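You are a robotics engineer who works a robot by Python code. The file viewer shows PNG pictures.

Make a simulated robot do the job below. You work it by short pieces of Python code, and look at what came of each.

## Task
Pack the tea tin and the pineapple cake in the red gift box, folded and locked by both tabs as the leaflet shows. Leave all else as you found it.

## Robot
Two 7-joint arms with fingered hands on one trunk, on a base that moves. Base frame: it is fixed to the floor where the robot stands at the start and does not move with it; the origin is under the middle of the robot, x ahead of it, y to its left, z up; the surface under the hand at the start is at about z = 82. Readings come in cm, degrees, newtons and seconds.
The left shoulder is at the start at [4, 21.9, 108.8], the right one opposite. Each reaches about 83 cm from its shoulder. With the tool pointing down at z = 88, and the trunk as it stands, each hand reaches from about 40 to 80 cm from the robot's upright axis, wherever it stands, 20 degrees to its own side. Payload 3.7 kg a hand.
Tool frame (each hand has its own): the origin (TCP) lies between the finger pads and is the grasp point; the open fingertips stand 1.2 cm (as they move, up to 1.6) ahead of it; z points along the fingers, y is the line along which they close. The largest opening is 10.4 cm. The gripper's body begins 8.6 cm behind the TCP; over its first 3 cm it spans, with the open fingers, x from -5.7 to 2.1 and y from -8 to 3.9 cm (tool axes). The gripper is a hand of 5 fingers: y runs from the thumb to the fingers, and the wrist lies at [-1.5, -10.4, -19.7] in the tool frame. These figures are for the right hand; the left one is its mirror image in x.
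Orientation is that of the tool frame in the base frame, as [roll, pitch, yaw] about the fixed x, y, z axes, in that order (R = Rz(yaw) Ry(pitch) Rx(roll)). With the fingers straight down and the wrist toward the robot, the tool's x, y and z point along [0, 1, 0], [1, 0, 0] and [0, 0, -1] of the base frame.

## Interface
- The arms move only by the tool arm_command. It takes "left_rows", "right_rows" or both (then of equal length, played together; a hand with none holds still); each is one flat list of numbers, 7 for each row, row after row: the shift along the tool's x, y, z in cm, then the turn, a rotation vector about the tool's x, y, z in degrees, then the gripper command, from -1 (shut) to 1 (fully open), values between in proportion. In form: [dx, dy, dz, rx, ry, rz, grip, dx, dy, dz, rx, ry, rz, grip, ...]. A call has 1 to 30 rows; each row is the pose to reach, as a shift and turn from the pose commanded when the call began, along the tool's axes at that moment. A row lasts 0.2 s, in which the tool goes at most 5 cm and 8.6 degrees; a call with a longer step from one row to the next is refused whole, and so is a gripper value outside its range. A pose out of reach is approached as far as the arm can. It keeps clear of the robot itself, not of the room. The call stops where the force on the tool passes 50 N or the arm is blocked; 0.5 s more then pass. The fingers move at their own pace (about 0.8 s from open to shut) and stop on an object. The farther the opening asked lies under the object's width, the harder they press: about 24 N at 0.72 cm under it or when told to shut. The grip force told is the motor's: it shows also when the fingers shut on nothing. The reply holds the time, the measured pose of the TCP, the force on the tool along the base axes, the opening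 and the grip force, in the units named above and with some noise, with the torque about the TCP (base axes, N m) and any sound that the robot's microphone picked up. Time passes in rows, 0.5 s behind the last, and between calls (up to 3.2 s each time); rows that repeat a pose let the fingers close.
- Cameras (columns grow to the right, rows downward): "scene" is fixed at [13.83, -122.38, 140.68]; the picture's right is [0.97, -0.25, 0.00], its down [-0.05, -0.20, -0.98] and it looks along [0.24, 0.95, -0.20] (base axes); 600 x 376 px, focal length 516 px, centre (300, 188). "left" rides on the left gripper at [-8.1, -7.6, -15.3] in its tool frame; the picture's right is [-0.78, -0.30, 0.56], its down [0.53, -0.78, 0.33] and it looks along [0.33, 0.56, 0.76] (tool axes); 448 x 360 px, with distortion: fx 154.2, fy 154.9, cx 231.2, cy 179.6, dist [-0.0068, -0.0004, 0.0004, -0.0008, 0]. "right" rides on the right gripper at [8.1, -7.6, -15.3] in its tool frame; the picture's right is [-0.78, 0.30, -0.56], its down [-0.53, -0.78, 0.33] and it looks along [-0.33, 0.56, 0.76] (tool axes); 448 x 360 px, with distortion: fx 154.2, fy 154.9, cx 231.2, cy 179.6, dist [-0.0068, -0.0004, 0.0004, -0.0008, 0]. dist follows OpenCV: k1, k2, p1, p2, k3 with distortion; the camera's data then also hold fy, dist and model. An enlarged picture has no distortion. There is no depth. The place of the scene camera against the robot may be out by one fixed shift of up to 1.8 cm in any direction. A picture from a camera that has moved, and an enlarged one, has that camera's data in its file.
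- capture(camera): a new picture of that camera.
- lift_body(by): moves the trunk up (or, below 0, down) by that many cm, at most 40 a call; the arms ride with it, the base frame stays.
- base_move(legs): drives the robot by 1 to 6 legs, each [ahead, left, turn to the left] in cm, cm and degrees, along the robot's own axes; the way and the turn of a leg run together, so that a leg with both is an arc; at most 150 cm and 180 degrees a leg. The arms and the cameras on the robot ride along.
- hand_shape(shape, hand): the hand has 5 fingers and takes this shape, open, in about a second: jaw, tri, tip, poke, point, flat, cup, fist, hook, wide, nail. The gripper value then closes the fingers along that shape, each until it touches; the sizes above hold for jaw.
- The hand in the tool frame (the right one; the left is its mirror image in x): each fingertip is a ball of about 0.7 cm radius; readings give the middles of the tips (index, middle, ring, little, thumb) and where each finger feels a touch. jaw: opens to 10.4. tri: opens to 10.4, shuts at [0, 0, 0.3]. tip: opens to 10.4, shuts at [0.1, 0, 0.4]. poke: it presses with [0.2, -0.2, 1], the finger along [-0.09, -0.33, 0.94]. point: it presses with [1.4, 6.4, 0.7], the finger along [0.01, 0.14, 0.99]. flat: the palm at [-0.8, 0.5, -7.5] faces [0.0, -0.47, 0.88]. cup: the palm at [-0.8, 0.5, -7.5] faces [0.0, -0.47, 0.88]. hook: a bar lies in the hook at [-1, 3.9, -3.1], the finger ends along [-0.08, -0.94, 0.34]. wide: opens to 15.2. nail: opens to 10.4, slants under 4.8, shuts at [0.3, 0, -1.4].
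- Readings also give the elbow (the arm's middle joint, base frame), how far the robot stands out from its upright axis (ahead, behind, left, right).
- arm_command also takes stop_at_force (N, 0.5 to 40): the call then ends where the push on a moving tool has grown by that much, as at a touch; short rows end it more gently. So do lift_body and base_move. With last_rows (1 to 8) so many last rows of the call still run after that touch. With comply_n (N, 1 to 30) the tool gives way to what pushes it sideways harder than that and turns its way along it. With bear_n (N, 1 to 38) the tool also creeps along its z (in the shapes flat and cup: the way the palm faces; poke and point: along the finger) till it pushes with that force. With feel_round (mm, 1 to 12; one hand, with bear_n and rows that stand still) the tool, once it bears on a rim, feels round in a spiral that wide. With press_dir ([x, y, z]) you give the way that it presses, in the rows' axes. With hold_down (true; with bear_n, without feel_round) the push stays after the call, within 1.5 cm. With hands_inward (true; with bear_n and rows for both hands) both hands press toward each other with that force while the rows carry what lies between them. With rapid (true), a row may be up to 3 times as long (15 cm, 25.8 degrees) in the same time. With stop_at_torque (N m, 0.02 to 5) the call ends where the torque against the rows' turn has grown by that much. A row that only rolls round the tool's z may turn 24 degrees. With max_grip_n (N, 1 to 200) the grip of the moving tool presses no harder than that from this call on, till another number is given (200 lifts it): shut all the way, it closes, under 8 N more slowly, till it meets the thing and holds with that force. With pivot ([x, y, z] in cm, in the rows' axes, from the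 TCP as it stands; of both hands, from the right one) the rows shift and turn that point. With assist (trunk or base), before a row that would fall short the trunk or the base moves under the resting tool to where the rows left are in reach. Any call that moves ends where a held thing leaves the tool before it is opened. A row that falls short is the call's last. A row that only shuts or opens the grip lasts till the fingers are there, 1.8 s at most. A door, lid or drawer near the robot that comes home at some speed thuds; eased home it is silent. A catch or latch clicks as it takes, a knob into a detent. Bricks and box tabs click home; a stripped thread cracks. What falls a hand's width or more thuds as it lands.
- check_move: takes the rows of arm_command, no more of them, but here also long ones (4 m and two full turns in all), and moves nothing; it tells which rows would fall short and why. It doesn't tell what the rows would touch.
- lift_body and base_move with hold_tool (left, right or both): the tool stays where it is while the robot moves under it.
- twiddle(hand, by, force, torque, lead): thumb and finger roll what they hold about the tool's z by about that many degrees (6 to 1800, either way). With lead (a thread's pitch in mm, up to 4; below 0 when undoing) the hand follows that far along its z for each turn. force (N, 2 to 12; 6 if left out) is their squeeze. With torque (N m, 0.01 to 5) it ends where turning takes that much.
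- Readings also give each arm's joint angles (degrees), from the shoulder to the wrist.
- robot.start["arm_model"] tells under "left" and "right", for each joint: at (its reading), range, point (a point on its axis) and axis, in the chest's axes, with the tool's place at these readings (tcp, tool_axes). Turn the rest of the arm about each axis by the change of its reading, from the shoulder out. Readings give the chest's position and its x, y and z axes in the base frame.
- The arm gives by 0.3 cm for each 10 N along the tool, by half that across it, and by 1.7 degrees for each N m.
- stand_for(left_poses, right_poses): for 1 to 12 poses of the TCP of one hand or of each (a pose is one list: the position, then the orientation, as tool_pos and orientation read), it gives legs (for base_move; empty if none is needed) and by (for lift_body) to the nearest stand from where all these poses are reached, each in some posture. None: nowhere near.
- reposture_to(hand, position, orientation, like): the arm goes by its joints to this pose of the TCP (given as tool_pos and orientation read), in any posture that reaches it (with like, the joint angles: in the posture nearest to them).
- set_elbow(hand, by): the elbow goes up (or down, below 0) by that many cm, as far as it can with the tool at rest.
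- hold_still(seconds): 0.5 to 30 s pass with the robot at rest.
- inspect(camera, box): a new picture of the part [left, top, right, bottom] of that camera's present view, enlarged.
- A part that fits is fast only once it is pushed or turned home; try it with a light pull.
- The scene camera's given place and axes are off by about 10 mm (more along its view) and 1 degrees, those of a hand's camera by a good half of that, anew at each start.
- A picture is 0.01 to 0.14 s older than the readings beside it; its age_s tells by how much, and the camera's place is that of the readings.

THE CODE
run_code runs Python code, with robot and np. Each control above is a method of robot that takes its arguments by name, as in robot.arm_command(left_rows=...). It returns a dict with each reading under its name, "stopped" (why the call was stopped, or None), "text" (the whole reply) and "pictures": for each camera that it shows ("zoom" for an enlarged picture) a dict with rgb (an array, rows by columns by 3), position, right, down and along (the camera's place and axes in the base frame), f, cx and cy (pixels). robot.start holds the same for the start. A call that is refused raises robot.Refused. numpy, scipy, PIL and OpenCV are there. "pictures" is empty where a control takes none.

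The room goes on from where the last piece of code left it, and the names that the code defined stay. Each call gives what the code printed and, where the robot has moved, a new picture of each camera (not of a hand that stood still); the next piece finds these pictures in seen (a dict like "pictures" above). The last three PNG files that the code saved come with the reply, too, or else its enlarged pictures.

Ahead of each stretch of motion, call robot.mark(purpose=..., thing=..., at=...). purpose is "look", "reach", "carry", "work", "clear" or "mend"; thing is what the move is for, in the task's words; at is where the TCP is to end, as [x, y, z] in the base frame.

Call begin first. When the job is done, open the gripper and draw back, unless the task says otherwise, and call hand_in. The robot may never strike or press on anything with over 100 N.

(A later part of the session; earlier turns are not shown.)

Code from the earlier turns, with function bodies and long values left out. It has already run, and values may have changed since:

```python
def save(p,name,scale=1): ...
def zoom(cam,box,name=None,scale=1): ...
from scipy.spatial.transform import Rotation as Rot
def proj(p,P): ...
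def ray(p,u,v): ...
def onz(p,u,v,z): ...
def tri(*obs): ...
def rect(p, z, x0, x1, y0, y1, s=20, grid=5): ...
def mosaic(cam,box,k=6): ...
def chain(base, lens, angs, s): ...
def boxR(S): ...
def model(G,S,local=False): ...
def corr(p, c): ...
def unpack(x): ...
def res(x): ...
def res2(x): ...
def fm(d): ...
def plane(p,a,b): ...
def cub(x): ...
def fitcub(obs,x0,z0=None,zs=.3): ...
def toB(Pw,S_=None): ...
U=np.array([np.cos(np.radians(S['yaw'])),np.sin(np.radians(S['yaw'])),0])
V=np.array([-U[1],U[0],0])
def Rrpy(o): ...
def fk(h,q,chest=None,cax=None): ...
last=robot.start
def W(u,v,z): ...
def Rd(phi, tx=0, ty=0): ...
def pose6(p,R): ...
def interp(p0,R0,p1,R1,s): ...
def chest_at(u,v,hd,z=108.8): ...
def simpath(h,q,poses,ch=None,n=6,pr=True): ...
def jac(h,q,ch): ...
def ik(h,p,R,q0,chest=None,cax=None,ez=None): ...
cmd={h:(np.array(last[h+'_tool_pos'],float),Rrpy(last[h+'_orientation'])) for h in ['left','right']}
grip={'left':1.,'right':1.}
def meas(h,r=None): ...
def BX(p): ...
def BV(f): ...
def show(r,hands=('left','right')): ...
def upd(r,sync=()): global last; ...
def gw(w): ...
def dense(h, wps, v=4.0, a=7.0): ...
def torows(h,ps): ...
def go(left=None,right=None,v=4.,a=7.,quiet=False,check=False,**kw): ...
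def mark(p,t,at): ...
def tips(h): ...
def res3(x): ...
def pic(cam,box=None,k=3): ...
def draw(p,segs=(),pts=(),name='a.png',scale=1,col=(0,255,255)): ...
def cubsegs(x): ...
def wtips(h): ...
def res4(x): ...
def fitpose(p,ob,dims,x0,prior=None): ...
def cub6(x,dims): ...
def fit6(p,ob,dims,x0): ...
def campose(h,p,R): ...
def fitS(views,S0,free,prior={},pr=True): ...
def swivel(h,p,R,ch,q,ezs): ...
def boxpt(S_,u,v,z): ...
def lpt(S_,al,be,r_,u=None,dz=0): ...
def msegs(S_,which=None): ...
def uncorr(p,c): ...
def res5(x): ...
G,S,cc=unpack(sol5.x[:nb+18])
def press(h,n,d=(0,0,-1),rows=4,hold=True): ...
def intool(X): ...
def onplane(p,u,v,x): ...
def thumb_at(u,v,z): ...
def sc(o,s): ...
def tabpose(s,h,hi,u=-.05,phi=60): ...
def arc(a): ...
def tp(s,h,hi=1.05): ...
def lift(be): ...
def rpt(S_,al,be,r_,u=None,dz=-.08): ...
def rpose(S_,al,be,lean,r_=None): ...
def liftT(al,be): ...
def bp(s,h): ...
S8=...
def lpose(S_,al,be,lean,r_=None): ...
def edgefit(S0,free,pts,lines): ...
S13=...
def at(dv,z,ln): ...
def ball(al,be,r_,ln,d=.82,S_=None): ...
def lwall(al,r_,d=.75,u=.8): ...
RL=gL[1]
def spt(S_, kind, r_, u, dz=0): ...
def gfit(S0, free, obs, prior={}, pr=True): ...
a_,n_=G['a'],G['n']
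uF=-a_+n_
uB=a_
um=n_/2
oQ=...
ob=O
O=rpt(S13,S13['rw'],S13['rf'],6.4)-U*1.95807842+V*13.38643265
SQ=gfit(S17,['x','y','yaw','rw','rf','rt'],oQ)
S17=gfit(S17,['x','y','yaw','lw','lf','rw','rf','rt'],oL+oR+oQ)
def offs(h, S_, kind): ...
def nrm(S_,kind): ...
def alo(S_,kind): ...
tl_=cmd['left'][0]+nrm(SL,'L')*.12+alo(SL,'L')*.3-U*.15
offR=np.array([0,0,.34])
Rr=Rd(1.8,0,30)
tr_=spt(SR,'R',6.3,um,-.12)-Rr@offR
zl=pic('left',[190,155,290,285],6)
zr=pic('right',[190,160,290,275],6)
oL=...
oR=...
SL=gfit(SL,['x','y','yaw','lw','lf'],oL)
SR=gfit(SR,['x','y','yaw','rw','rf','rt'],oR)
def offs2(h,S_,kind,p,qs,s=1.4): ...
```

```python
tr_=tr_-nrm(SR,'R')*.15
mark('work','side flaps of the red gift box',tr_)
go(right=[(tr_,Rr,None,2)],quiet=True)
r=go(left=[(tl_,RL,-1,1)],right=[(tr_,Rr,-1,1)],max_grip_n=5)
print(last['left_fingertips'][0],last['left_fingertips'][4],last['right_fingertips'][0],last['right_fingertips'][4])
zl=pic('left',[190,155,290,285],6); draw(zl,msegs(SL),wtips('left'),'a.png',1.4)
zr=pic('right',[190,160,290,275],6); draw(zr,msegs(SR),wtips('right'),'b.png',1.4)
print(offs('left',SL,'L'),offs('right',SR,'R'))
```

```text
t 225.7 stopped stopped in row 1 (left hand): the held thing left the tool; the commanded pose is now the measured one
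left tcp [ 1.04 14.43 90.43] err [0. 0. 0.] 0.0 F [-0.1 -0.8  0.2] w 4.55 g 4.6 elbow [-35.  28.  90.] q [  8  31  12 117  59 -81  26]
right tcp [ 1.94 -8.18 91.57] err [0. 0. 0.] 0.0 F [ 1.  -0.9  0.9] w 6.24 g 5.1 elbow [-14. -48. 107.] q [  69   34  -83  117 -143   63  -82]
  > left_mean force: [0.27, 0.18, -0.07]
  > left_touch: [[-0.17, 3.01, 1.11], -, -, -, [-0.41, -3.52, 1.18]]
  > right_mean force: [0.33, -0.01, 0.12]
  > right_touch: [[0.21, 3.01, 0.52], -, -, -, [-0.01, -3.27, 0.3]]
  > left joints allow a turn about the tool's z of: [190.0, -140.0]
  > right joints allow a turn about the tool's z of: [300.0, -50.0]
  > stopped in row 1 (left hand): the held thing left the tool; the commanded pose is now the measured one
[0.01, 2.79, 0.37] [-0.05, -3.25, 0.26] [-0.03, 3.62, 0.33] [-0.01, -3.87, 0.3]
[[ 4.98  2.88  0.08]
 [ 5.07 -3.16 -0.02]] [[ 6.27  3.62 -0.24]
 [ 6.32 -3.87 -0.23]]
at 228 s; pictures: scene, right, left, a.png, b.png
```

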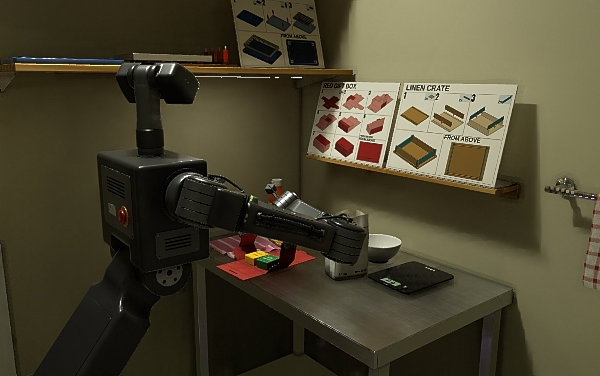

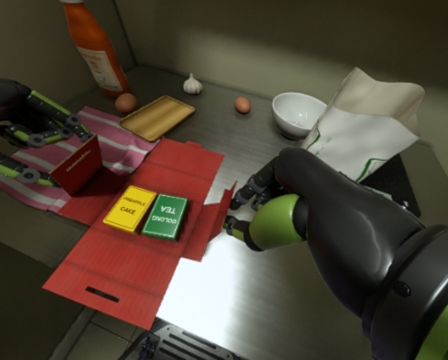

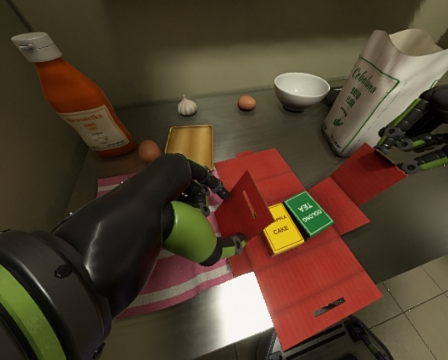

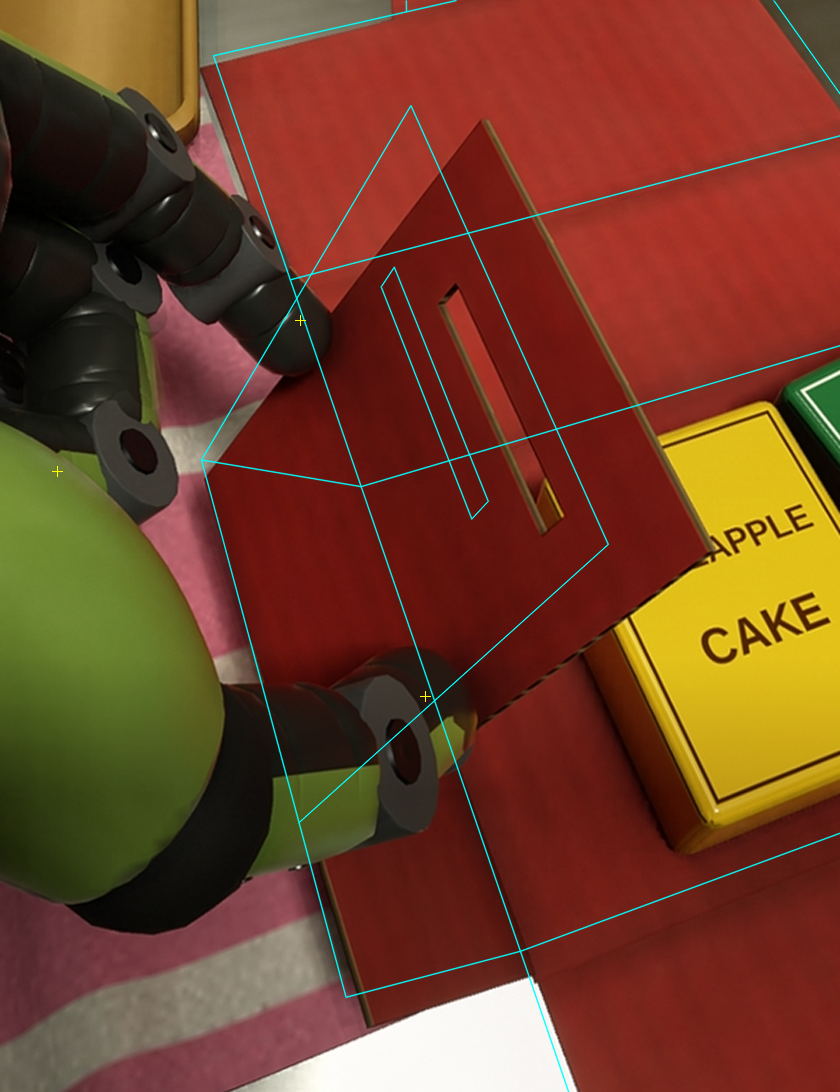

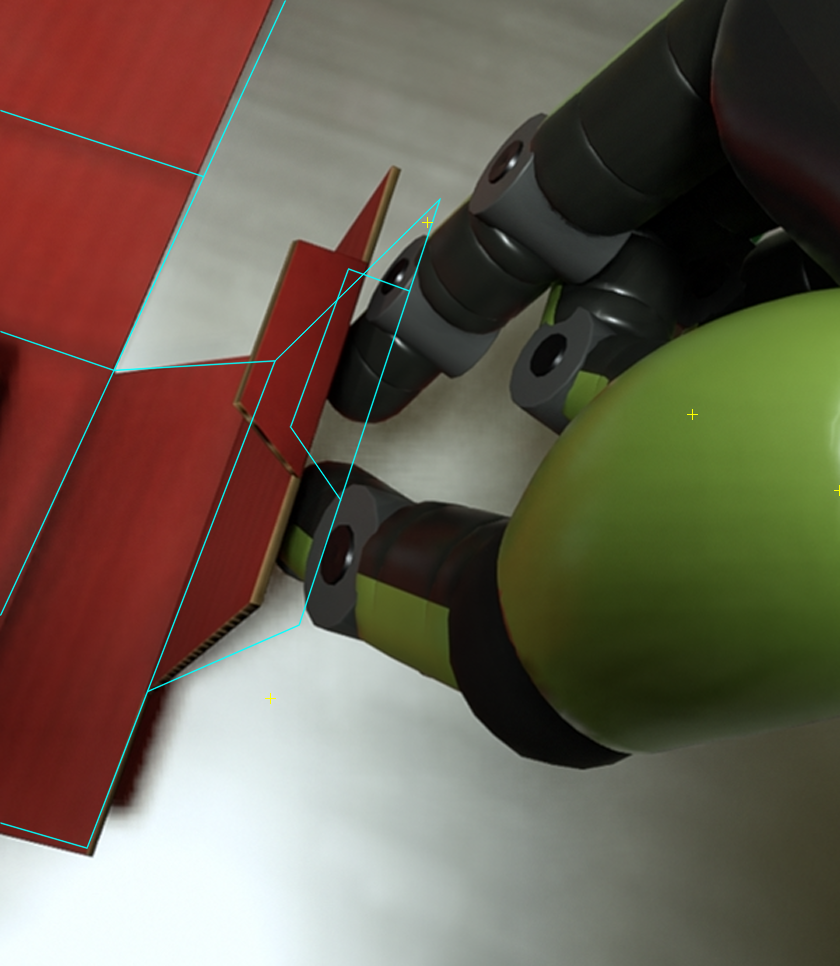

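```python
from scipy.spatial.transform import Slerp
SB=dict(S17); SB.update(x=(SL['x']+SR['x'])/2,y=(SL['y']+SR['y'])/2,yaw=25.25)
def mpt(S_,kind,r_,u,d=0):
    # mid-plane model; d = distance from the card's mid-plane, + inward
    return spt(S_,kind,r_,u,d)-np.array([0,0,.08])
def sidept(S_,sg,u,out,z):
    q=boxpt(S_,u,sg*(G['b']+out),0); q[2]=z; return q
DD=7.15
def hand2(S_,sg,out,z,tilt,phi=46.5,uI=1.85,D=DD):
    # pose from the index ball's place; the thumb lies lower, outward and toward the robot
    R=Rd(S_['yaw']-23.48-sg*phi,-tilt,0); I=sidept(S_,sg,uI,out,z)
    return I,R,D
def track(keys,ns):
    out=[]
    for (I0,R0,D0),(I1,R1,D1),n in zip(keys[:-1],keys[1:],ns):
        sl=Slerp([0,1],Rot.from_matrix([R0,R1]))
        for t in np.arange(1,n+1)/n:
            R=sl(t).as_matrix(); D=D0+(D1-D0)*t; I=I0+(I1-I0)*t
            out.append((I-R@np.array([0,D/2,.33]),R,gw(D-1.4),1))
    return out
for h in ('left','right'): cmd[h]=meas(h)
def now(h,D): p,R=cmd[h]; return (p+R@np.array([0,D/2,.33]),R,D)
KL=[now('left',1.6),hand2(SB,1,0.6,89.9,28),hand2(SB,1,-0.9,89.0,30),hand2(SB,1,-2.0,88.2,28),hand2(SB,1,-3.4,87.9,23),hand2(SB,1,-4.15,87.63,19)]
KR=[now('right',1.6),hand2(SB,-1,4.2,90.7,34),hand2(SB,-1,2.0,90.9,37),hand2(SB,-1,-0.47,90.7,38),hand2(SB,-1,-1.8,90.04,36),hand2(SB,-1,-3.37,89.39,32)]
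WL=track(KL,[8,2,2,2,2]); WR=track(KR,[8,2,3,2,3])
for K in (KL,KR):
    for I,R,D in K: print(BX(I).round(1),BX(I-R[:,1]*D).round(1))
go(left=WL,right=WR+track([KR[-1],hand2(SB,-1,-4.15,87.8,19)],[3]),check=True)
```

```text
[ 1.8 14.3 90.2] [ 0.2 14.2 90.2]
[ 1.8 13.5 89.9] [-2.7 18.  86.5]
[ 1.8 12.  89. ] [-2.6 16.4 85.4]
[ 1.8 10.9 88.2] [-2.6 15.4 84.8]
[ 1.9  9.5 87.9] [-2.8 14.2 85.1]
[ 1.9  8.8 87.6] [-2.9 13.5 85.3]
[ 2.7 -8.  91.3] [ 1.1 -8.  91.3]
[ 2.4 -6.5 90.7] [ -1.6 -10.9  86.7]
[ 2.3 -4.3 90.9] [-1.5 -8.5 86.6]
[ 2.2 -1.8 90.7] [-1.5 -6.  86.3]
[ 2.2 -0.5 90. ] [-1.7 -4.8 85.8]
[ 2.1  1.1 89.4] [-1.9 -3.4 85.6]
29 rows every row is in reach
left fingertips at the last pose, as now bent (base frame): [[40.5, 40.9, 87.4], [36.2, 43.5, 92.1], [36.3, 45.2, 92.6], [36.6, 46.4, 93.1], [35.1, 43.0, 85.5]]
right fingertips at the last pose, as now bent (base frame): [[43.2, 32.0, 86.8], [43.3, 29.1, 91.3], [44.6, 28.0, 92.0], [45.7, 27.4, 92.6], [42.6, 29.9, 86.2]]
at 228 s; pictures: scene
```

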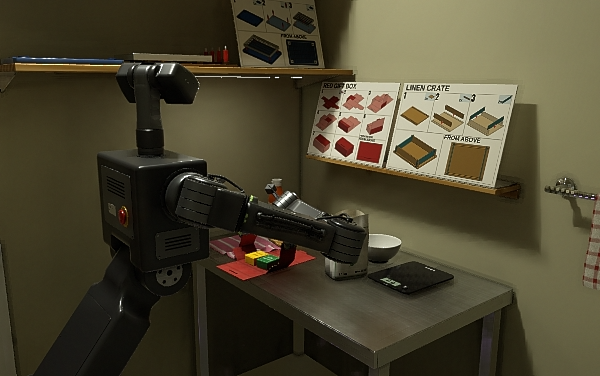

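```python
WL=track(KL,[9,2,2,2,2]); WR=track(KR,[9,2,3,2,3])
print([round(np.degrees(np.linalg.norm(Rot.from_matrix(K[1][1]@K[0][1].T).as_rotvec())),1) for K in (KL,KR)])
simpath('left',np.array(last['left_joint angles'],float),[(w[0],w[1]) for w in WL[2::3]+WL[-1:]],n=3)
simpath('right',np.array(last['right_joint angles'],float),[(w[0],w[1]) for w in WR[2::3]+WR[-1:]],n=3)
for w,s in ((WL[10],-1),(WL[-1],-1),(WR[11],1),(WR[-1],1)): print('cam',BX(w[0]+w[1]@[s*8.1,-7.6,-15.3]).round(1),'wrist',BX(w[0]+w[1]@[-s*1.5,-10.4,-19.7]).round(1))
```

```text
[np.float64(57.0), np.float64(57.0)]
[  3.  32.  13. 118.  64. -73.   5.] err 0.0 elbow [-37.  29.  90.] wrist [-12.  28. 104.] max v 29
[ -2.  33.  15. 117.  72. -68. -18.] err 0.0 elbow [-39.  29.  90.] wrist [-13.  29. 103.] max v 29
[ -4.  34.  16. 114.  81. -65. -43.] err 0.01 elbow [-40.  30.  90.] wrist [-13.  30. 101.] max v 30
[ -5.  31.  13. 115.  78. -63. -44.] err 0.0 elbow [-40.  28.  89.] wrist [-13.  28.  99.] max v 30
[ -1.  32.   8. 118.  70. -65. -35.] err 0.0 elbow [-39.  29.  90.] wrist [-12.  26. 101.] max v 30
[  2.  33.   4. 119.  65. -68. -30.] err 0.0 elbow [-37.  29.  90.] wrist [-11.  24. 102.] max v 30
[  68.   36.  -87.  121. -157.   56.  -90.] err 0.0 elbow [-15. -49. 106.] wrist [-11. -20. 105.] max v -49
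[  40.   35.  -63.  122. -163.   51. -127.] err 0.01 elbow [-22. -49.  96.] wrist [-12. -22. 103.] max v -49
[  35.   38.  -61.  120. -163.   35. -146.] err 0.01 elbow [-24. -50.  95.] wrist [-12. -24.  99.] max v -49
[  25.   28.  -52.  118. -163.   36. -158.] err 0.01 elbow [-27. -46.  91.] wrist [-12. -22.  98.] max v -46
[  22.   21.  -49.  116. -163.   39. -165.] err 0.01 elbow [-28. -42.  89.] wrist [-12. -19.  98.] max v -42
[  22.   17.  -49.  114. -163.   45. -167.] err 0.01 elbow [-27. -40.  88.] wrist [-12. -17.  99.] max v -40
[  22.   15.  -48.  114. -163.   47. -168.] err 0.01 elbow [-27. -39.  88.] wrist [-12. -16.  99.] max v -39
cam [-16.3  18.6  96.9] wrist [-12.9  28.7  99.4]
cam [-14.9  14.   98.8] wrist [-11.1  23.7 102. ]
cam [-16.  -11.8  96.5] wrist [-12.1 -21.8  98.3]
cam [-15.7  -6.8  96.7] wrist [-11.7 -16.7  99. ]
at 228 s; pictures: none, as the robot has not moved
```

```python
grip['left']=grip['right']=gw(.2)
mark('work','left wall and slotted flap of the red gift box',WL[-1][0])
r=go(left=WL,right=WR[:16],a=8,max_grip_n=10)
print(tips('left')[[0,4]].round(2),tips('right')[[0,4]].round(2))
S18=dict(SB,lw=90,lf=90,rw=78,rf=65,rt=64)
pr=pic('right',[90,110,300,310],5); pl=pic('left',[150,110,360,310],5)
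draw(pr,msegs(S18),name='a.png'); draw(pl,msegs(S18),name='b.png')
```

```text
t 231.5 stopped None
left tcp [-0.57 11.33 86.93] err [0.01 0.1  0.15] 0.4 F [-0.6 -0.9 -0.2] w 5.78 g 0.1 elbow [-38.  29.  90.] q [  2  34   4 119  65 -68 -28]
right tcp [ 0.23 -2.53 88.25] err [0.09 0.24 0.04] 0.3 F [ 0.3 -0.9  0.2] w 5.55 g 0.0 elbow [-27. -42.  89.] q [  23   20  -50  115 -164   40 -163]
  > left joints allow a turn about the tool's z of: [190.0, -100.0]
  > right joints allow a turn about the tool's z of: [0.0, -110.0]
[[ 1.89  8.9  87.67]
 [-3.03 13.73 85.44]] [[ 2.33 -0.24 90.12]
 [-1.69 -4.6  85.87]]
at 232 s; pictures: scene, right, left, a.png, b.png
```

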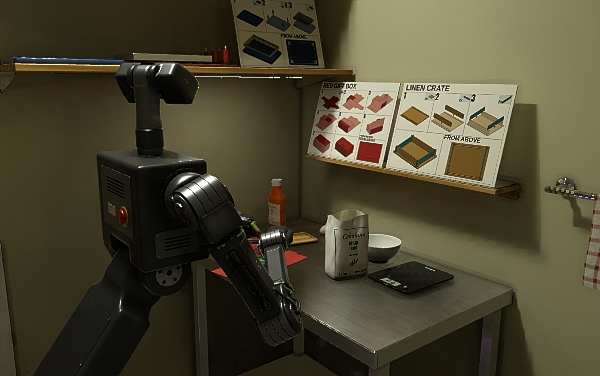

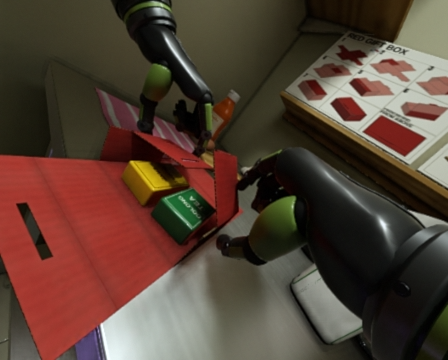

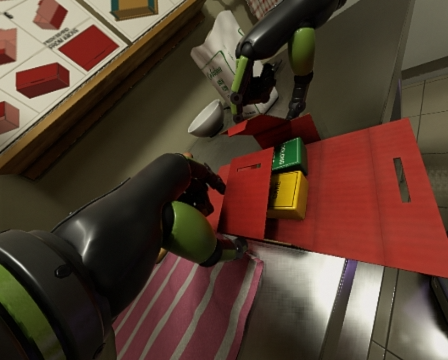

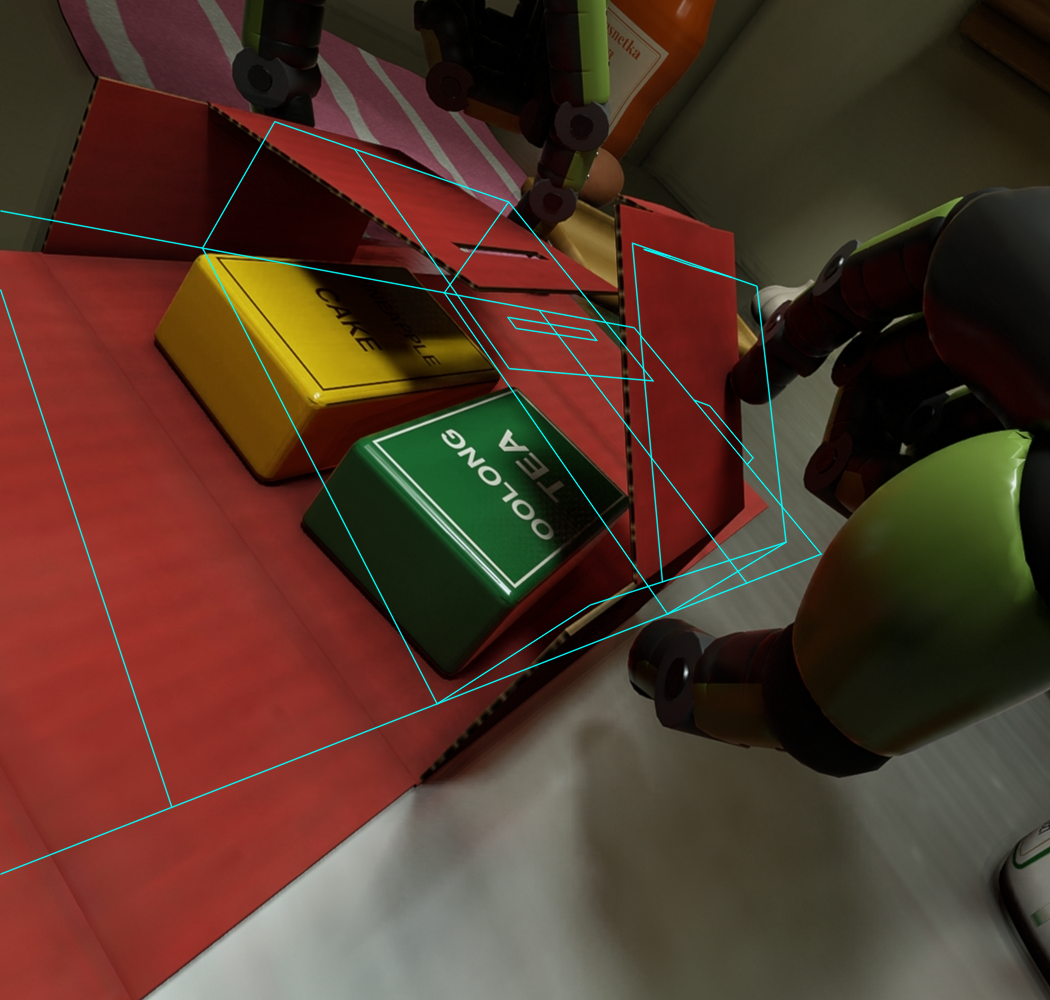

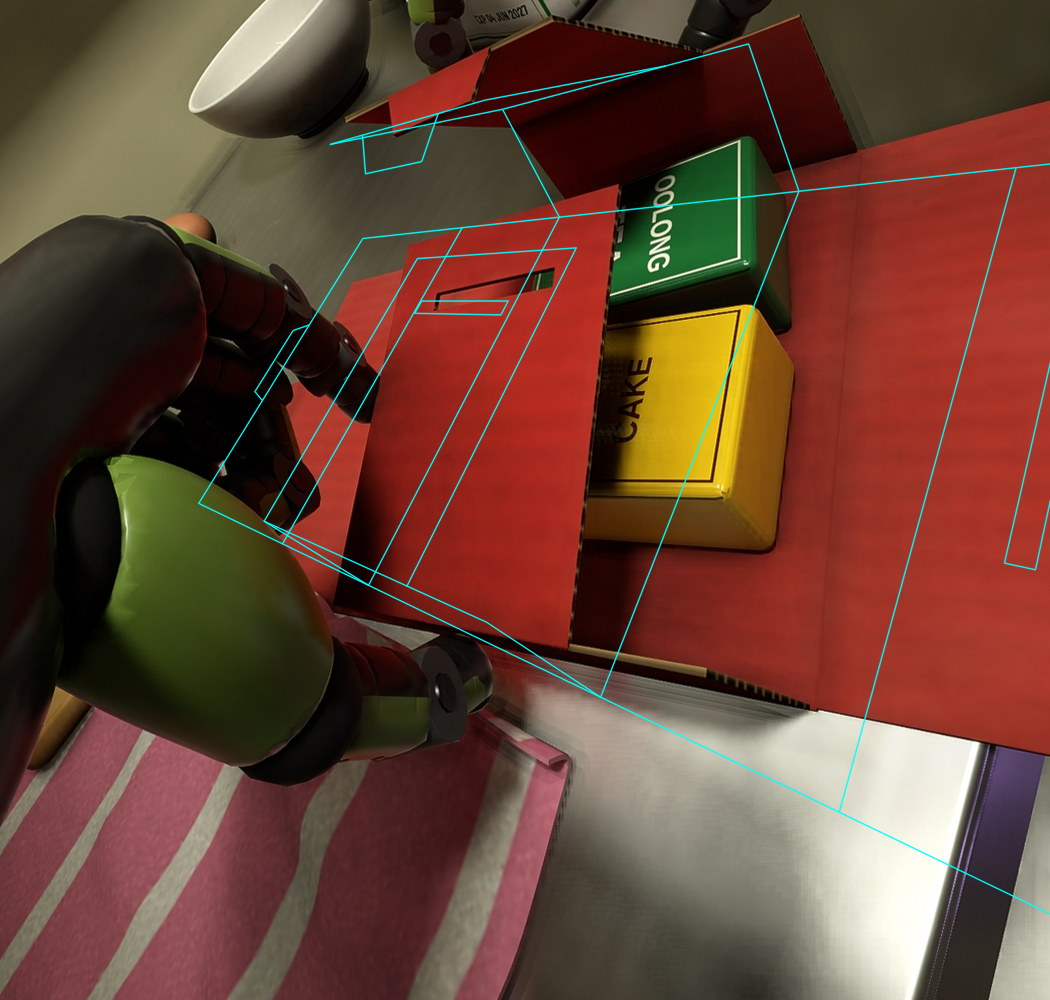

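```python
def o1(p,k,q,sg=2): return (p,k,np.array(q)+.5,sg)
M=lambda *a: (lambda S_: mpt(S_,*a))
obs=[o1(pr,'FFL',(46,252)),o1(pr,'FFR',(420,786)),o1(pr,M('LW',G['hl'],-a_),(98,78)),o1(pr,M('L',0,uF),(210,102)),o1(pr,M('L',G['ll'],uF),(474,288)),o1(pr,M('R',G['lr'],uF),(619,198)),o1(pr,M('R',0,uF),(636,582)),o1(pr,M('RW',G['hr'],-a_),(568,634)),o1(pr,M('R',G['lr'],uB,-.08),(733,233)),o1(pr,M('R',0,uB,-.08),(744,508),4),o1(pr,'LidR',(767,505),3),
 o1(pl,'FFL',(812,710)),o1(pl,'FFR',(858,153)),o1(pl,M('LW',G['hl'],-a_),(708,674)),o1(pl,M('L',0,uF,.0),(570,648)),o1(pl,M('L',G['ll'],uF,-.08),(617,185)),o1(pl,M('L',G['ll'],uB,-.08),(410,245)),o1(pl,M('L',0,uB,-.08),(334,612)),o1(pl,M('RW',G['hr'],-a_),(801,15)),o1(pl,M('R',G['lr'],uF),(553,18)),o1(pl,M('R',G['lr'],uB),(346,120)),o1(pl,'LidR',(350,282),3)]
S18=gfit(dict(SB,x=38,y=35,yaw=30,lw=80,lf=85,rw=80,rf=50,rt=64),['x','y','yaw','lw','lf','rw','rf'],obs)
draw(pr,msegs(S18),wtips('left'),name='a.png'); draw(pl,msegs(S18),wtips('left'),name='b.png')
def inbox(S_,p): return (boxR(S_).T@(np.array(p)-[S_['x'],S_['y'],0]))
for h in ('left','right'): print(h,[inbox(S18,t).round(2).tolist() for t in np.array(wtips(h))[[0,4]]])
P_=model(G,S18); print({k:BX(P_[k]).round(1).tolist() for k in ('FFL','FFR','FBL','FBR','LipL','LipR','LidL','LidR')})
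zs=pic('scene',[200,215,320,295],6); draw(zs,msegs(S18),name='c.png',scale=1.3)
```

```text
x=38.74 y=35.11 yaw=36.50 lw=78.95 lf=87.76 rw=88.89 rf=45.07 | centre [-2.55  4.64 82.2 ] turn 13.0 [-3.2, 1.5, -0.9, -2.7, -1.9, 1.0, -4.1, 2.1, -1.4, -0.4, -1.1, 5.9, -4.3, 2.3, -3.7, 0.4, -0.3, 1.7, -1.4, 0.2, -0.8, 0.4, -2.2, -3.5, -2.4, -0.2, -1.0, -1.1, 0.5, -0.4, -0.6, 1.6, -1.5, 1.7, 0.4, -3.9, -2.4, 2.9, -0.5, -0.5, 0.1, -0.8, 0.6, 0.6]
left [[5.42, 3.19, 87.66], [1.72, 9.0, 85.44]]
right [[3.8, -5.81, 90.12], [-1.11, -9.16, 85.87]]
{'FFL': [-8.6, 11.0, 82.2], 'FFR': [-5.2, -3.8, 82.2], 'FBL': [0.1, 13.1, 82.2], 'FBR': [3.5, -1.8, 82.2], 'LipL': [-16.7, 9.2, 82.2], 'LipR': [-13.3, -5.6, 82.2], 'LidL': [12.6, 15.9, 82.2], 'LidR': [16.0, 1.1, 82.2]}
at 232 s; pictures: a.png, b.png, c.png
```

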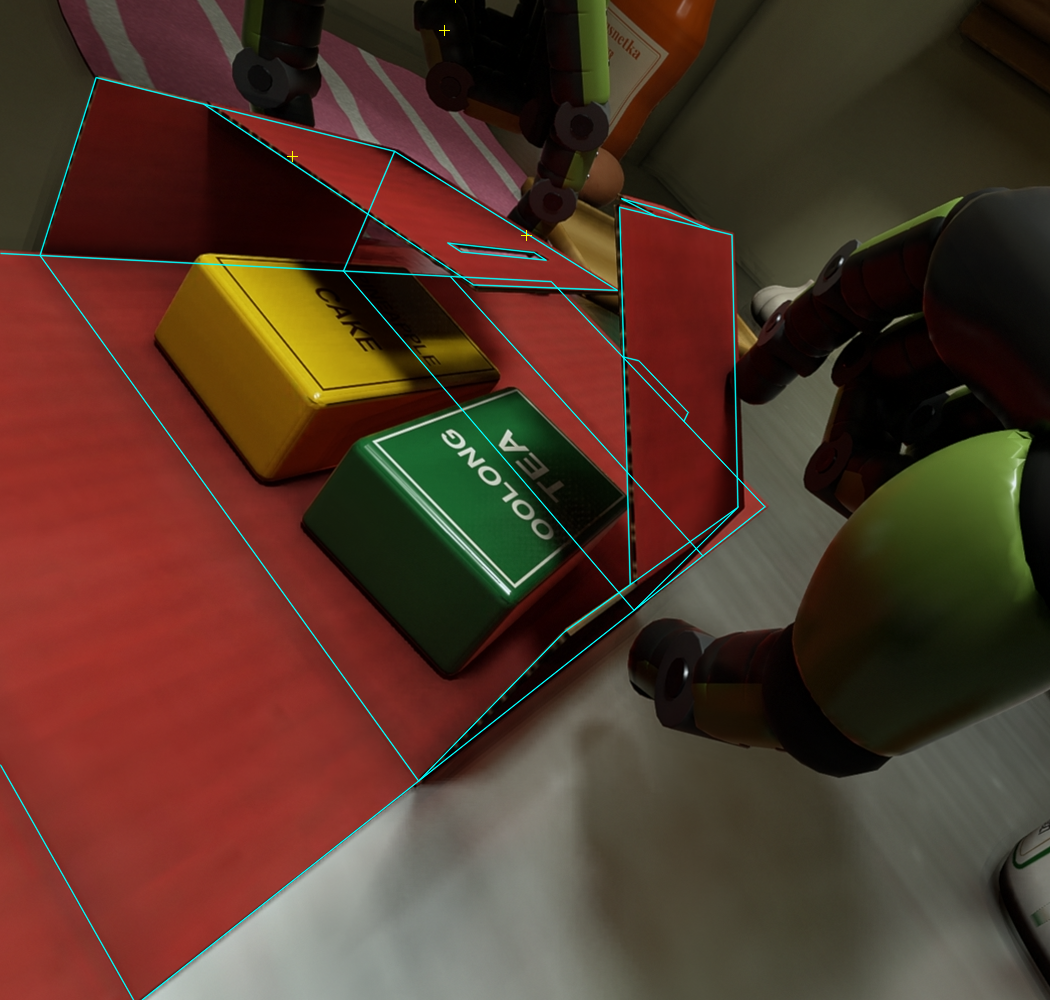

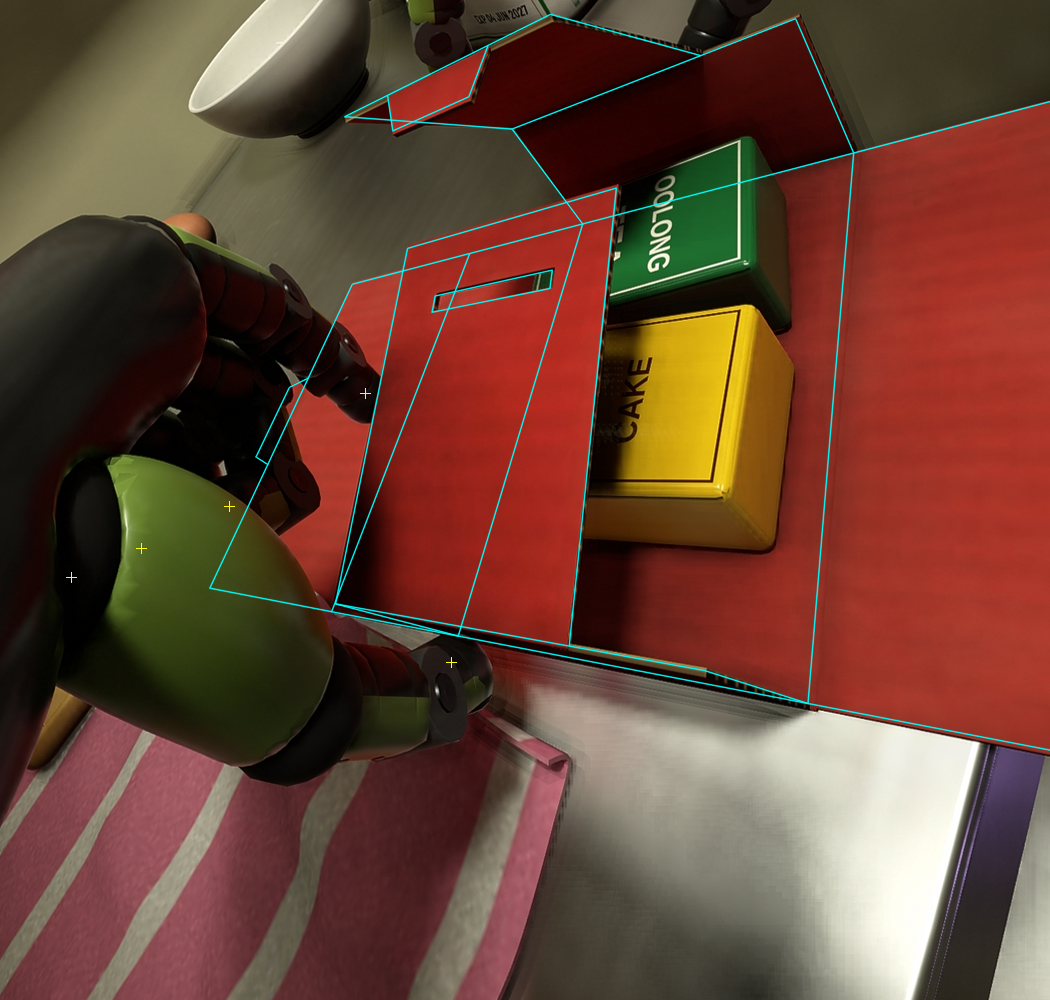

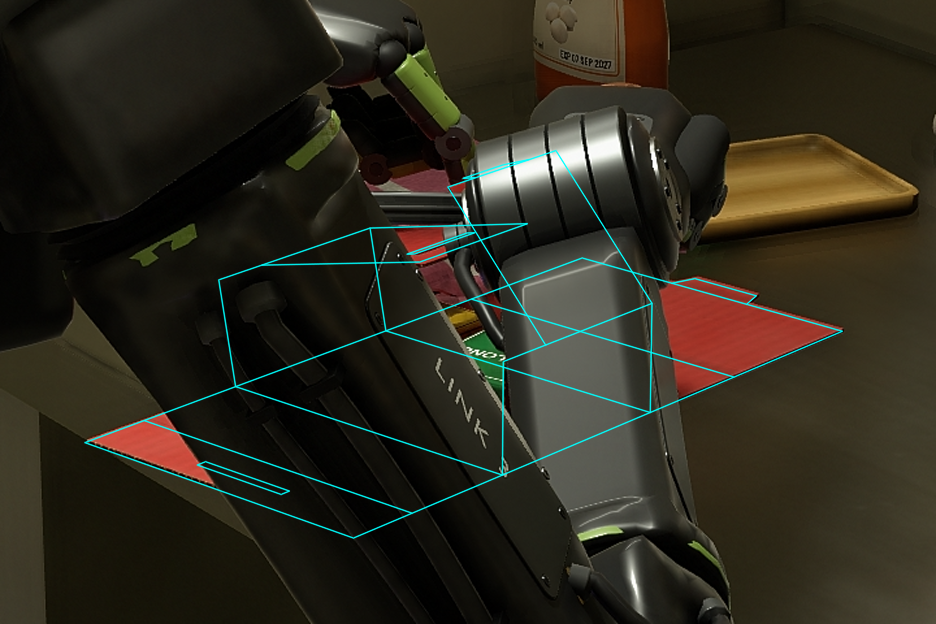

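```python
def bpt(S_,u,v,z):
    q=boxpt(S_,u,v,0); q[2]=z; return q
def byT(S_,u,v,z,phi,tilt,D=DD):
    # pose from the thumb ball's place (box coordinates), phi relative to the box
    R=Rd(S_['yaw']-23.48+phi,-tilt,0); return bpt(S_,u,v,z)+R[:,1]*D,R,D
def byI(S_,u,v,z,phi,tilt,D=DD):
    R=Rd(S_['yaw']-23.48+phi,-tilt,0); return bpt(S_,u,v,z),R,D
for h in ('left','right'): cmd[h]=(cmd[h][0]+(meas(h)[0]-cmd[h][0])*.6,cmd[h][1])
KL=[now('left',DD),byT(S18,1.72,9.05,85.9,-58,30),byT(S18,1.6,9.1,86.0,-60,38),byT(S18,0.5,9.0,85.9,-66,39),byT(S18,0.3,8.75,85.6,-66,30),byT(S18,0.3,8.45,85.35,-66,20.5)]
KR=[now('right',DD),byI(S18,3.2,-5.8,90.15,43,37),byI(S18,2.5,-5.6,90.15,52,38)]
WL=track(KL,[2,2,2,2,2]); WR=track(KR,[4,4])
KR2=[KR[-1],byT(S18,-1.3,-8.4,85.6,52,34),byT(S18,-1.3,-8.4,85.45,52,19)]
for K in (KL,KR+KR2):
    for I,R,D in K: print(inbox(S18,I).round(1),inbox(S18,I-R[:,1]*D).round(1))
go(left=WL,right=WR+track(KR2,[2,3]),check=True)
simpath('left',np.array(last['left_joint angles'],float),[(w[0],w[1]) for w in WL[1::2]],n=3)
simpath('right',np.array(last['right_joint angles'],float),[(w[0],w[1]) for w in (WR+track(KR2,[2,3]))[2::2]],n=3)
```

```text
[ 5.4  3.1 87.7] [ 1.8  8.8 85.4]
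[ 5.1  3.8 89.5] [ 1.9  9.1 85.9]
[ 4.6  4.3 90.4] [ 1.7  9.1 86. ]
[ 2.9  4.  90.4] [ 0.6  9.  85.9]
[ 3.   3.1 89.2] [ 0.4  8.8 85.6]
[ 3.2  2.4 87.8] [ 0.4  8.5 85.3]
[ 3.7 -5.9 90.1] [-1.  -9.2 85.9]
[ 3.3 -5.8 90.1] [-0.8 -9.7 85.9]
[ 2.6 -5.6 90.1] [ -0.8 -10.   85.8]
[ 2.6 -5.6 90.1] [ -0.8 -10.   85.8]
[ 2.5 -3.7 89.6] [-1.2 -8.4 85.6]
[ 3.  -3.  87.8] [-1.2 -8.4 85.5]
13 rows every row is in reach
left fingertips at the last pose, as now bent (base frame): [[39.7, 38.7, 87.7], [35.4, 42.2, 91.1], [35.7, 43.9, 91.8], [36.0, 45.0, 92.4], [33.8, 42.1, 85.3]]
right fingertips at the last pose, as now bent (base frame): [[42.9, 34.3, 87.8], [43.6, 28.9, 91.3], [45.2, 28.2, 91.9], [46.4, 27.9, 92.6], [42.7, 27.4, 85.5]]
[ -4.  31.  11. 118.  76. -61. -41.] err 0.0 elbow [-41.  28.  89.] wrist [-13.  27. 100.] max v 29
[ -7.  28.  15. 115.  87. -59. -53.] err 0.0 elbow [-42.  27.  88.] wrist [-14.  28.  98.] max v 29
[ -7.  29.  15. 113.  94. -64. -59.] err 0.0 elbow [-42.  27.  89.] wrist [-14.  29.  97.] max v 29
[ -4.  33.  10. 116.  84. -64. -48.] err 0.0 elbow [-40.  29.  90.] wrist [-13.  27. 100.] max v 29
[  1.  37.   3. 117.  75. -68. -38.] err 0.0 elbow [-38.  30.  91.] wrist [-11.  25. 102.] max v 30
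[  34.   28.  -61.  113. -159.   31. -157.] err 0.0 elbow [-23. -46.  93.] wrist [-10. -20.  98.] max v -43
[  39.   31.  -66.  111. -153.   25. -158.] err 0.0 elbow [-22. -47.  95.] wrist [ -9. -21.  98.] max v -43
[  46.   33.  -73.  109. -145.   19. -161.] err 0.0 elbow [-20. -48.  97.] wrist [ -8. -21.  97.] max v -43
[  50.   33.  -77.  108. -142.   19. -162.] err 0.0 elbow [-19. -48.  99.] wrist [ -8. -21.  98.] max v -43
[  54.   29.  -78.  107. -139.   28. -161.] err 0.0 elbow [-17. -46. 100.] wrist [ -7. -18. 100.] max v -43
[  60.   25.  -81.  105. -133.   38. -161.] err 0.0 elbow [-14. -44. 102.] wrist [ -6. -16. 102.] max v -43
at 232 s; pictures: scene
```

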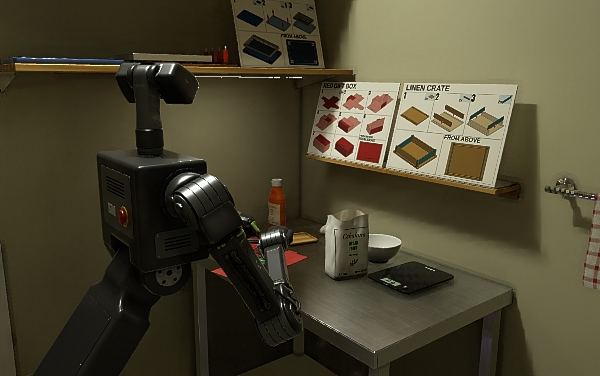

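```python
def inbox(S_,p):
    q=boxR(S_).T@(np.array(p)-[S_['x'],S_['y'],S_['z']]); q[2]=p[2]; return q
def bt(S_): 
    for h in ('left','right'): print(h,[inbox(S_,t).round(2).tolist() for t in np.array(wtips(h))[[0,4]]])
WR=track(KR,[3,3])
mark('mend','left flap of the red gift box',WL[5][0])
r=go(left=WL[:6],right=WR,a=8)
bt(S18)
S19=dict(S18,lf=68)
pr=pic('right',[90,100,300,300],5); pl=pic('left',[150,100,360,300],5)
draw(pr,msegs(S19),name='a.png'); draw(pl,msegs(S19),name='b.png')
```

```text
t 233.3 stopped None
left tcp [-2.53 11.55 88.44] err [0.01 0.08 0.03] 0.3 F [ 0.7  0.7 -0.5] w 5.86 g 0.0 elbow [-41.  27.  88.] q [ -7  29  15 114  93 -63 -58]
right tcp [-0.15 -2.98 88.17] err [-0.03  0.01 -0.04] 0.4 F [ 0.5  0.4 -0.4] w 5.56 g 0.1 elbow [-20. -49.  98.] q [  47   35  -74  108 -138   16 -167]
  > left_touch: [[-0.71, 3.69, -0.03], -, -, -, -]
  > left joints allow a turn about the tool's z of: [170.0, -100.0]
  > right joints allow a turn about the tool's z of: [30.0, -90.0]
left [[2.89, 3.87, 90.37], [0.46, 9.21, 85.87]]
right [[2.54, -5.58, 90.14], [-1.1, -10.09, 85.69]]
at 233 s; pictures: scene, right, left, a.png, b.png
```

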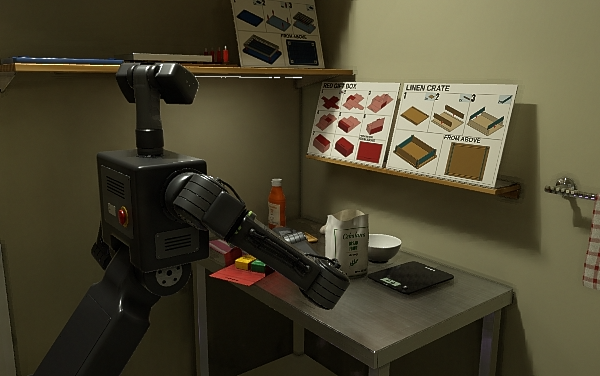

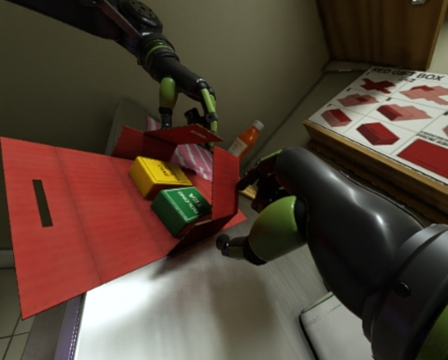

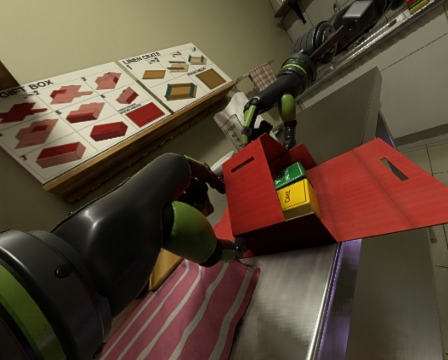

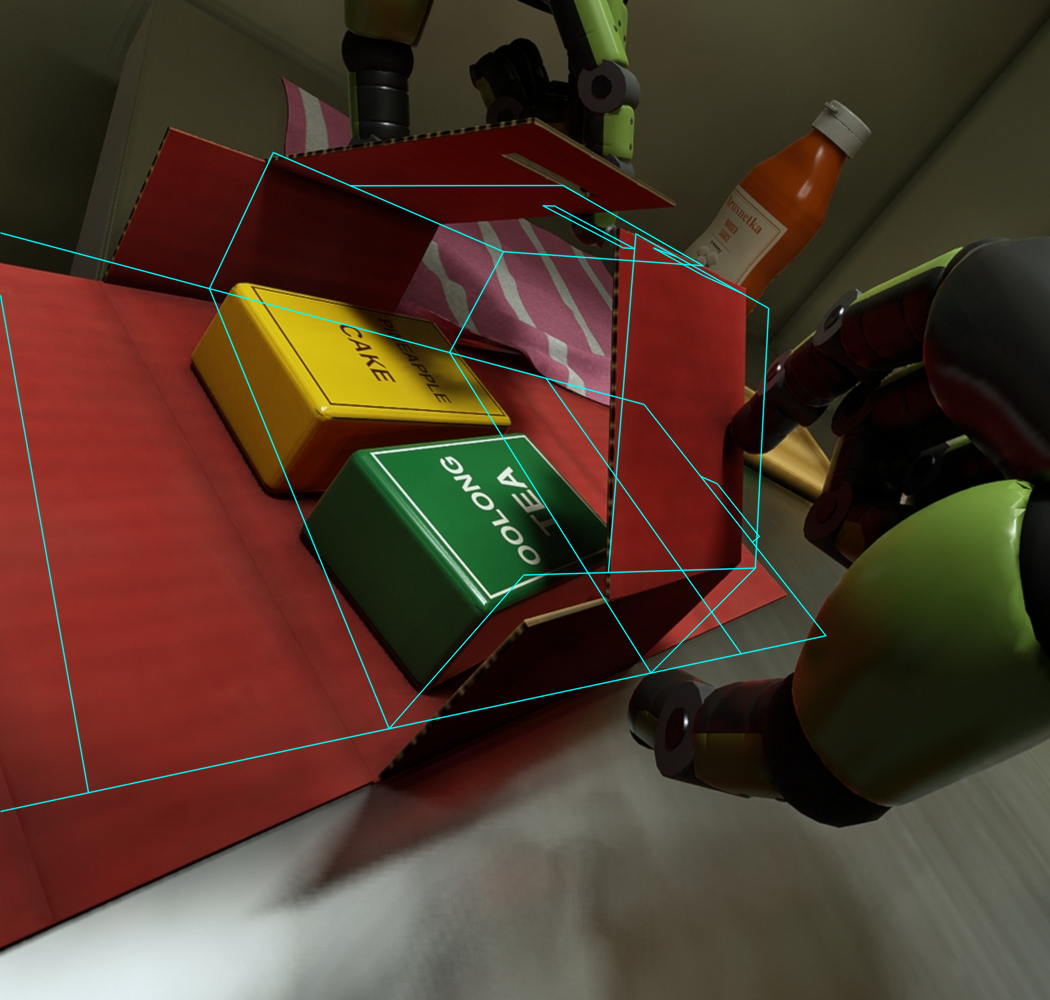

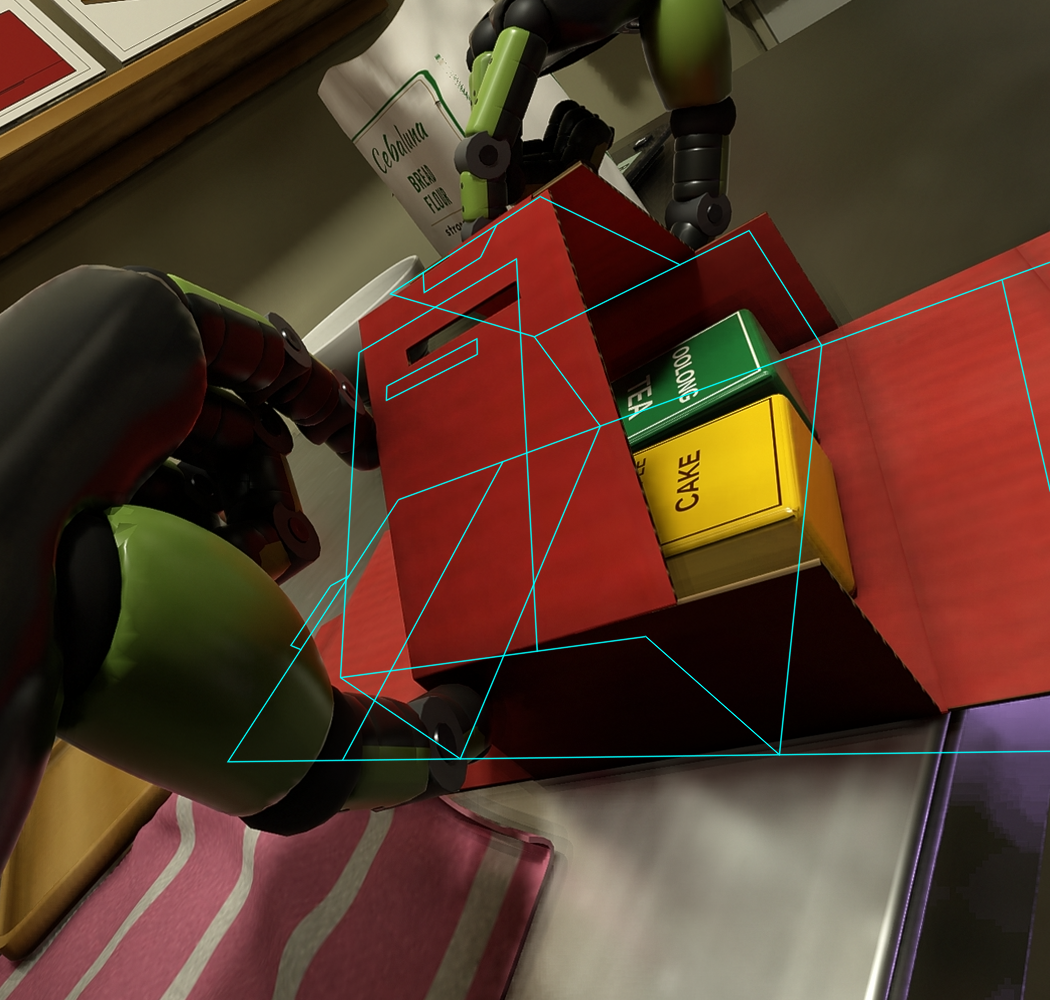

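```python
obs=[o1(pr,'FFL',(106,281)),o1(pr,'FFR',(378,782)),o1(pr,M('LW',G['hl'],-a_),(168,128)),o1(pr,M('L',0,uF),(266,160)),o1(pr,M('L',G['ll'],uF),(536,119)),o1(pr,M('L',G['ll'],uB),(676,205)),o1(pr,M('R',G['lr'],uF),(616,229)),o1(pr,M('R',0,uF),(608,598)),o1(pr,M('RW',G['hr'],-a_),(526,623)),o1(pr,M('R',G['lr'],uB,-.08),(745,289)),o1(pr,M('R',0,uB,-.08),(741,563),4),o1(pr,'LidR',(786,595),3),
 o1(pl,'FFL',(944,711)),o1(pl,'FFR',(839,326)),o1(pl,M('LW',G['hl'],-a_),(818,561)),o1(pl,M('L',0,uF,.0),(678,602)),o1(pl,M('L',G['ll'],uF,-.08),(549,190)),o1(pl,M('L',G['ll'],uB,-.08),(359,319)),o1(pl,M('L',0,uB,-.08),(414,681)),o1(pl,M('RW',G['hr'],-a_),(766,213)),o1(pl,M('R',G['lr'],uF),(582,163))]
S19=gfit(dict(S18,x=36,y=34,yaw=42,lf=60),['x','y','yaw','lw','lf','rw','rf'],obs)
draw(pr,msegs(S19),wtips('left'),name='a.png'); draw(pl,msegs(S19),wtips('left'),name='b.png')
bt(S19)
P_=model(G,S19); print({k:BX(P_[k]).round(1).tolist() for k in ('FFL','FFR','FBL','FBR','LipL','LipR','LidL','LidR')})
zs=pic('scene',[190,215,320,295],6); draw(zs,msegs(S19),name='c.png',scale=1.3)
```

```text
x=37.52 y=33.92 yaw=45.04 lw=80.92 lf=58.60 rw=86.79 rf=46.34 | centre [-4.14  4.03 82.2 ] turn 21.6 [0.2, -0.5, 1.2, -6.0, 1.6, -0.4, -1.0, 0.2, -2.9, -0.1, -3.2, -1.3, 0.3, 1.9, -1.6, 0.3, -0.2, -0.6, -0.5, 1.1, -0.7, -0.6, -0.8, -0.9, -4.8, -3.6, -0.5, 0.3, 0.0, -0.1, -0.2, -0.7, 0.0, 0.3, 0.5, 0.6, 0.0, -3.1, 0.8, -0.3, 1.3, -0.6]
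left [[5.14, 3.37, 90.37], [3.53, 9.02, 85.87]]
right [[3.39, -5.91, 90.14], [-0.88, -9.84, 85.69]]
{'FFL': [-11.1, 9.5, 82.2], 'FFR': [-5.5, -4.7, 82.2], 'FBL': [-2.8, 12.7, 82.2], 'FBR': [2.8, -1.4, 82.2], 'LipL': [-18.8, 6.4, 82.2], 'LipR': [-13.2, -7.7, 82.2], 'LidL': [9.1, 17.5, 82.2], 'LidR': [14.7, 3.3, 82.2]}
at 233 s; pictures: a.png, b.png, c.png
```

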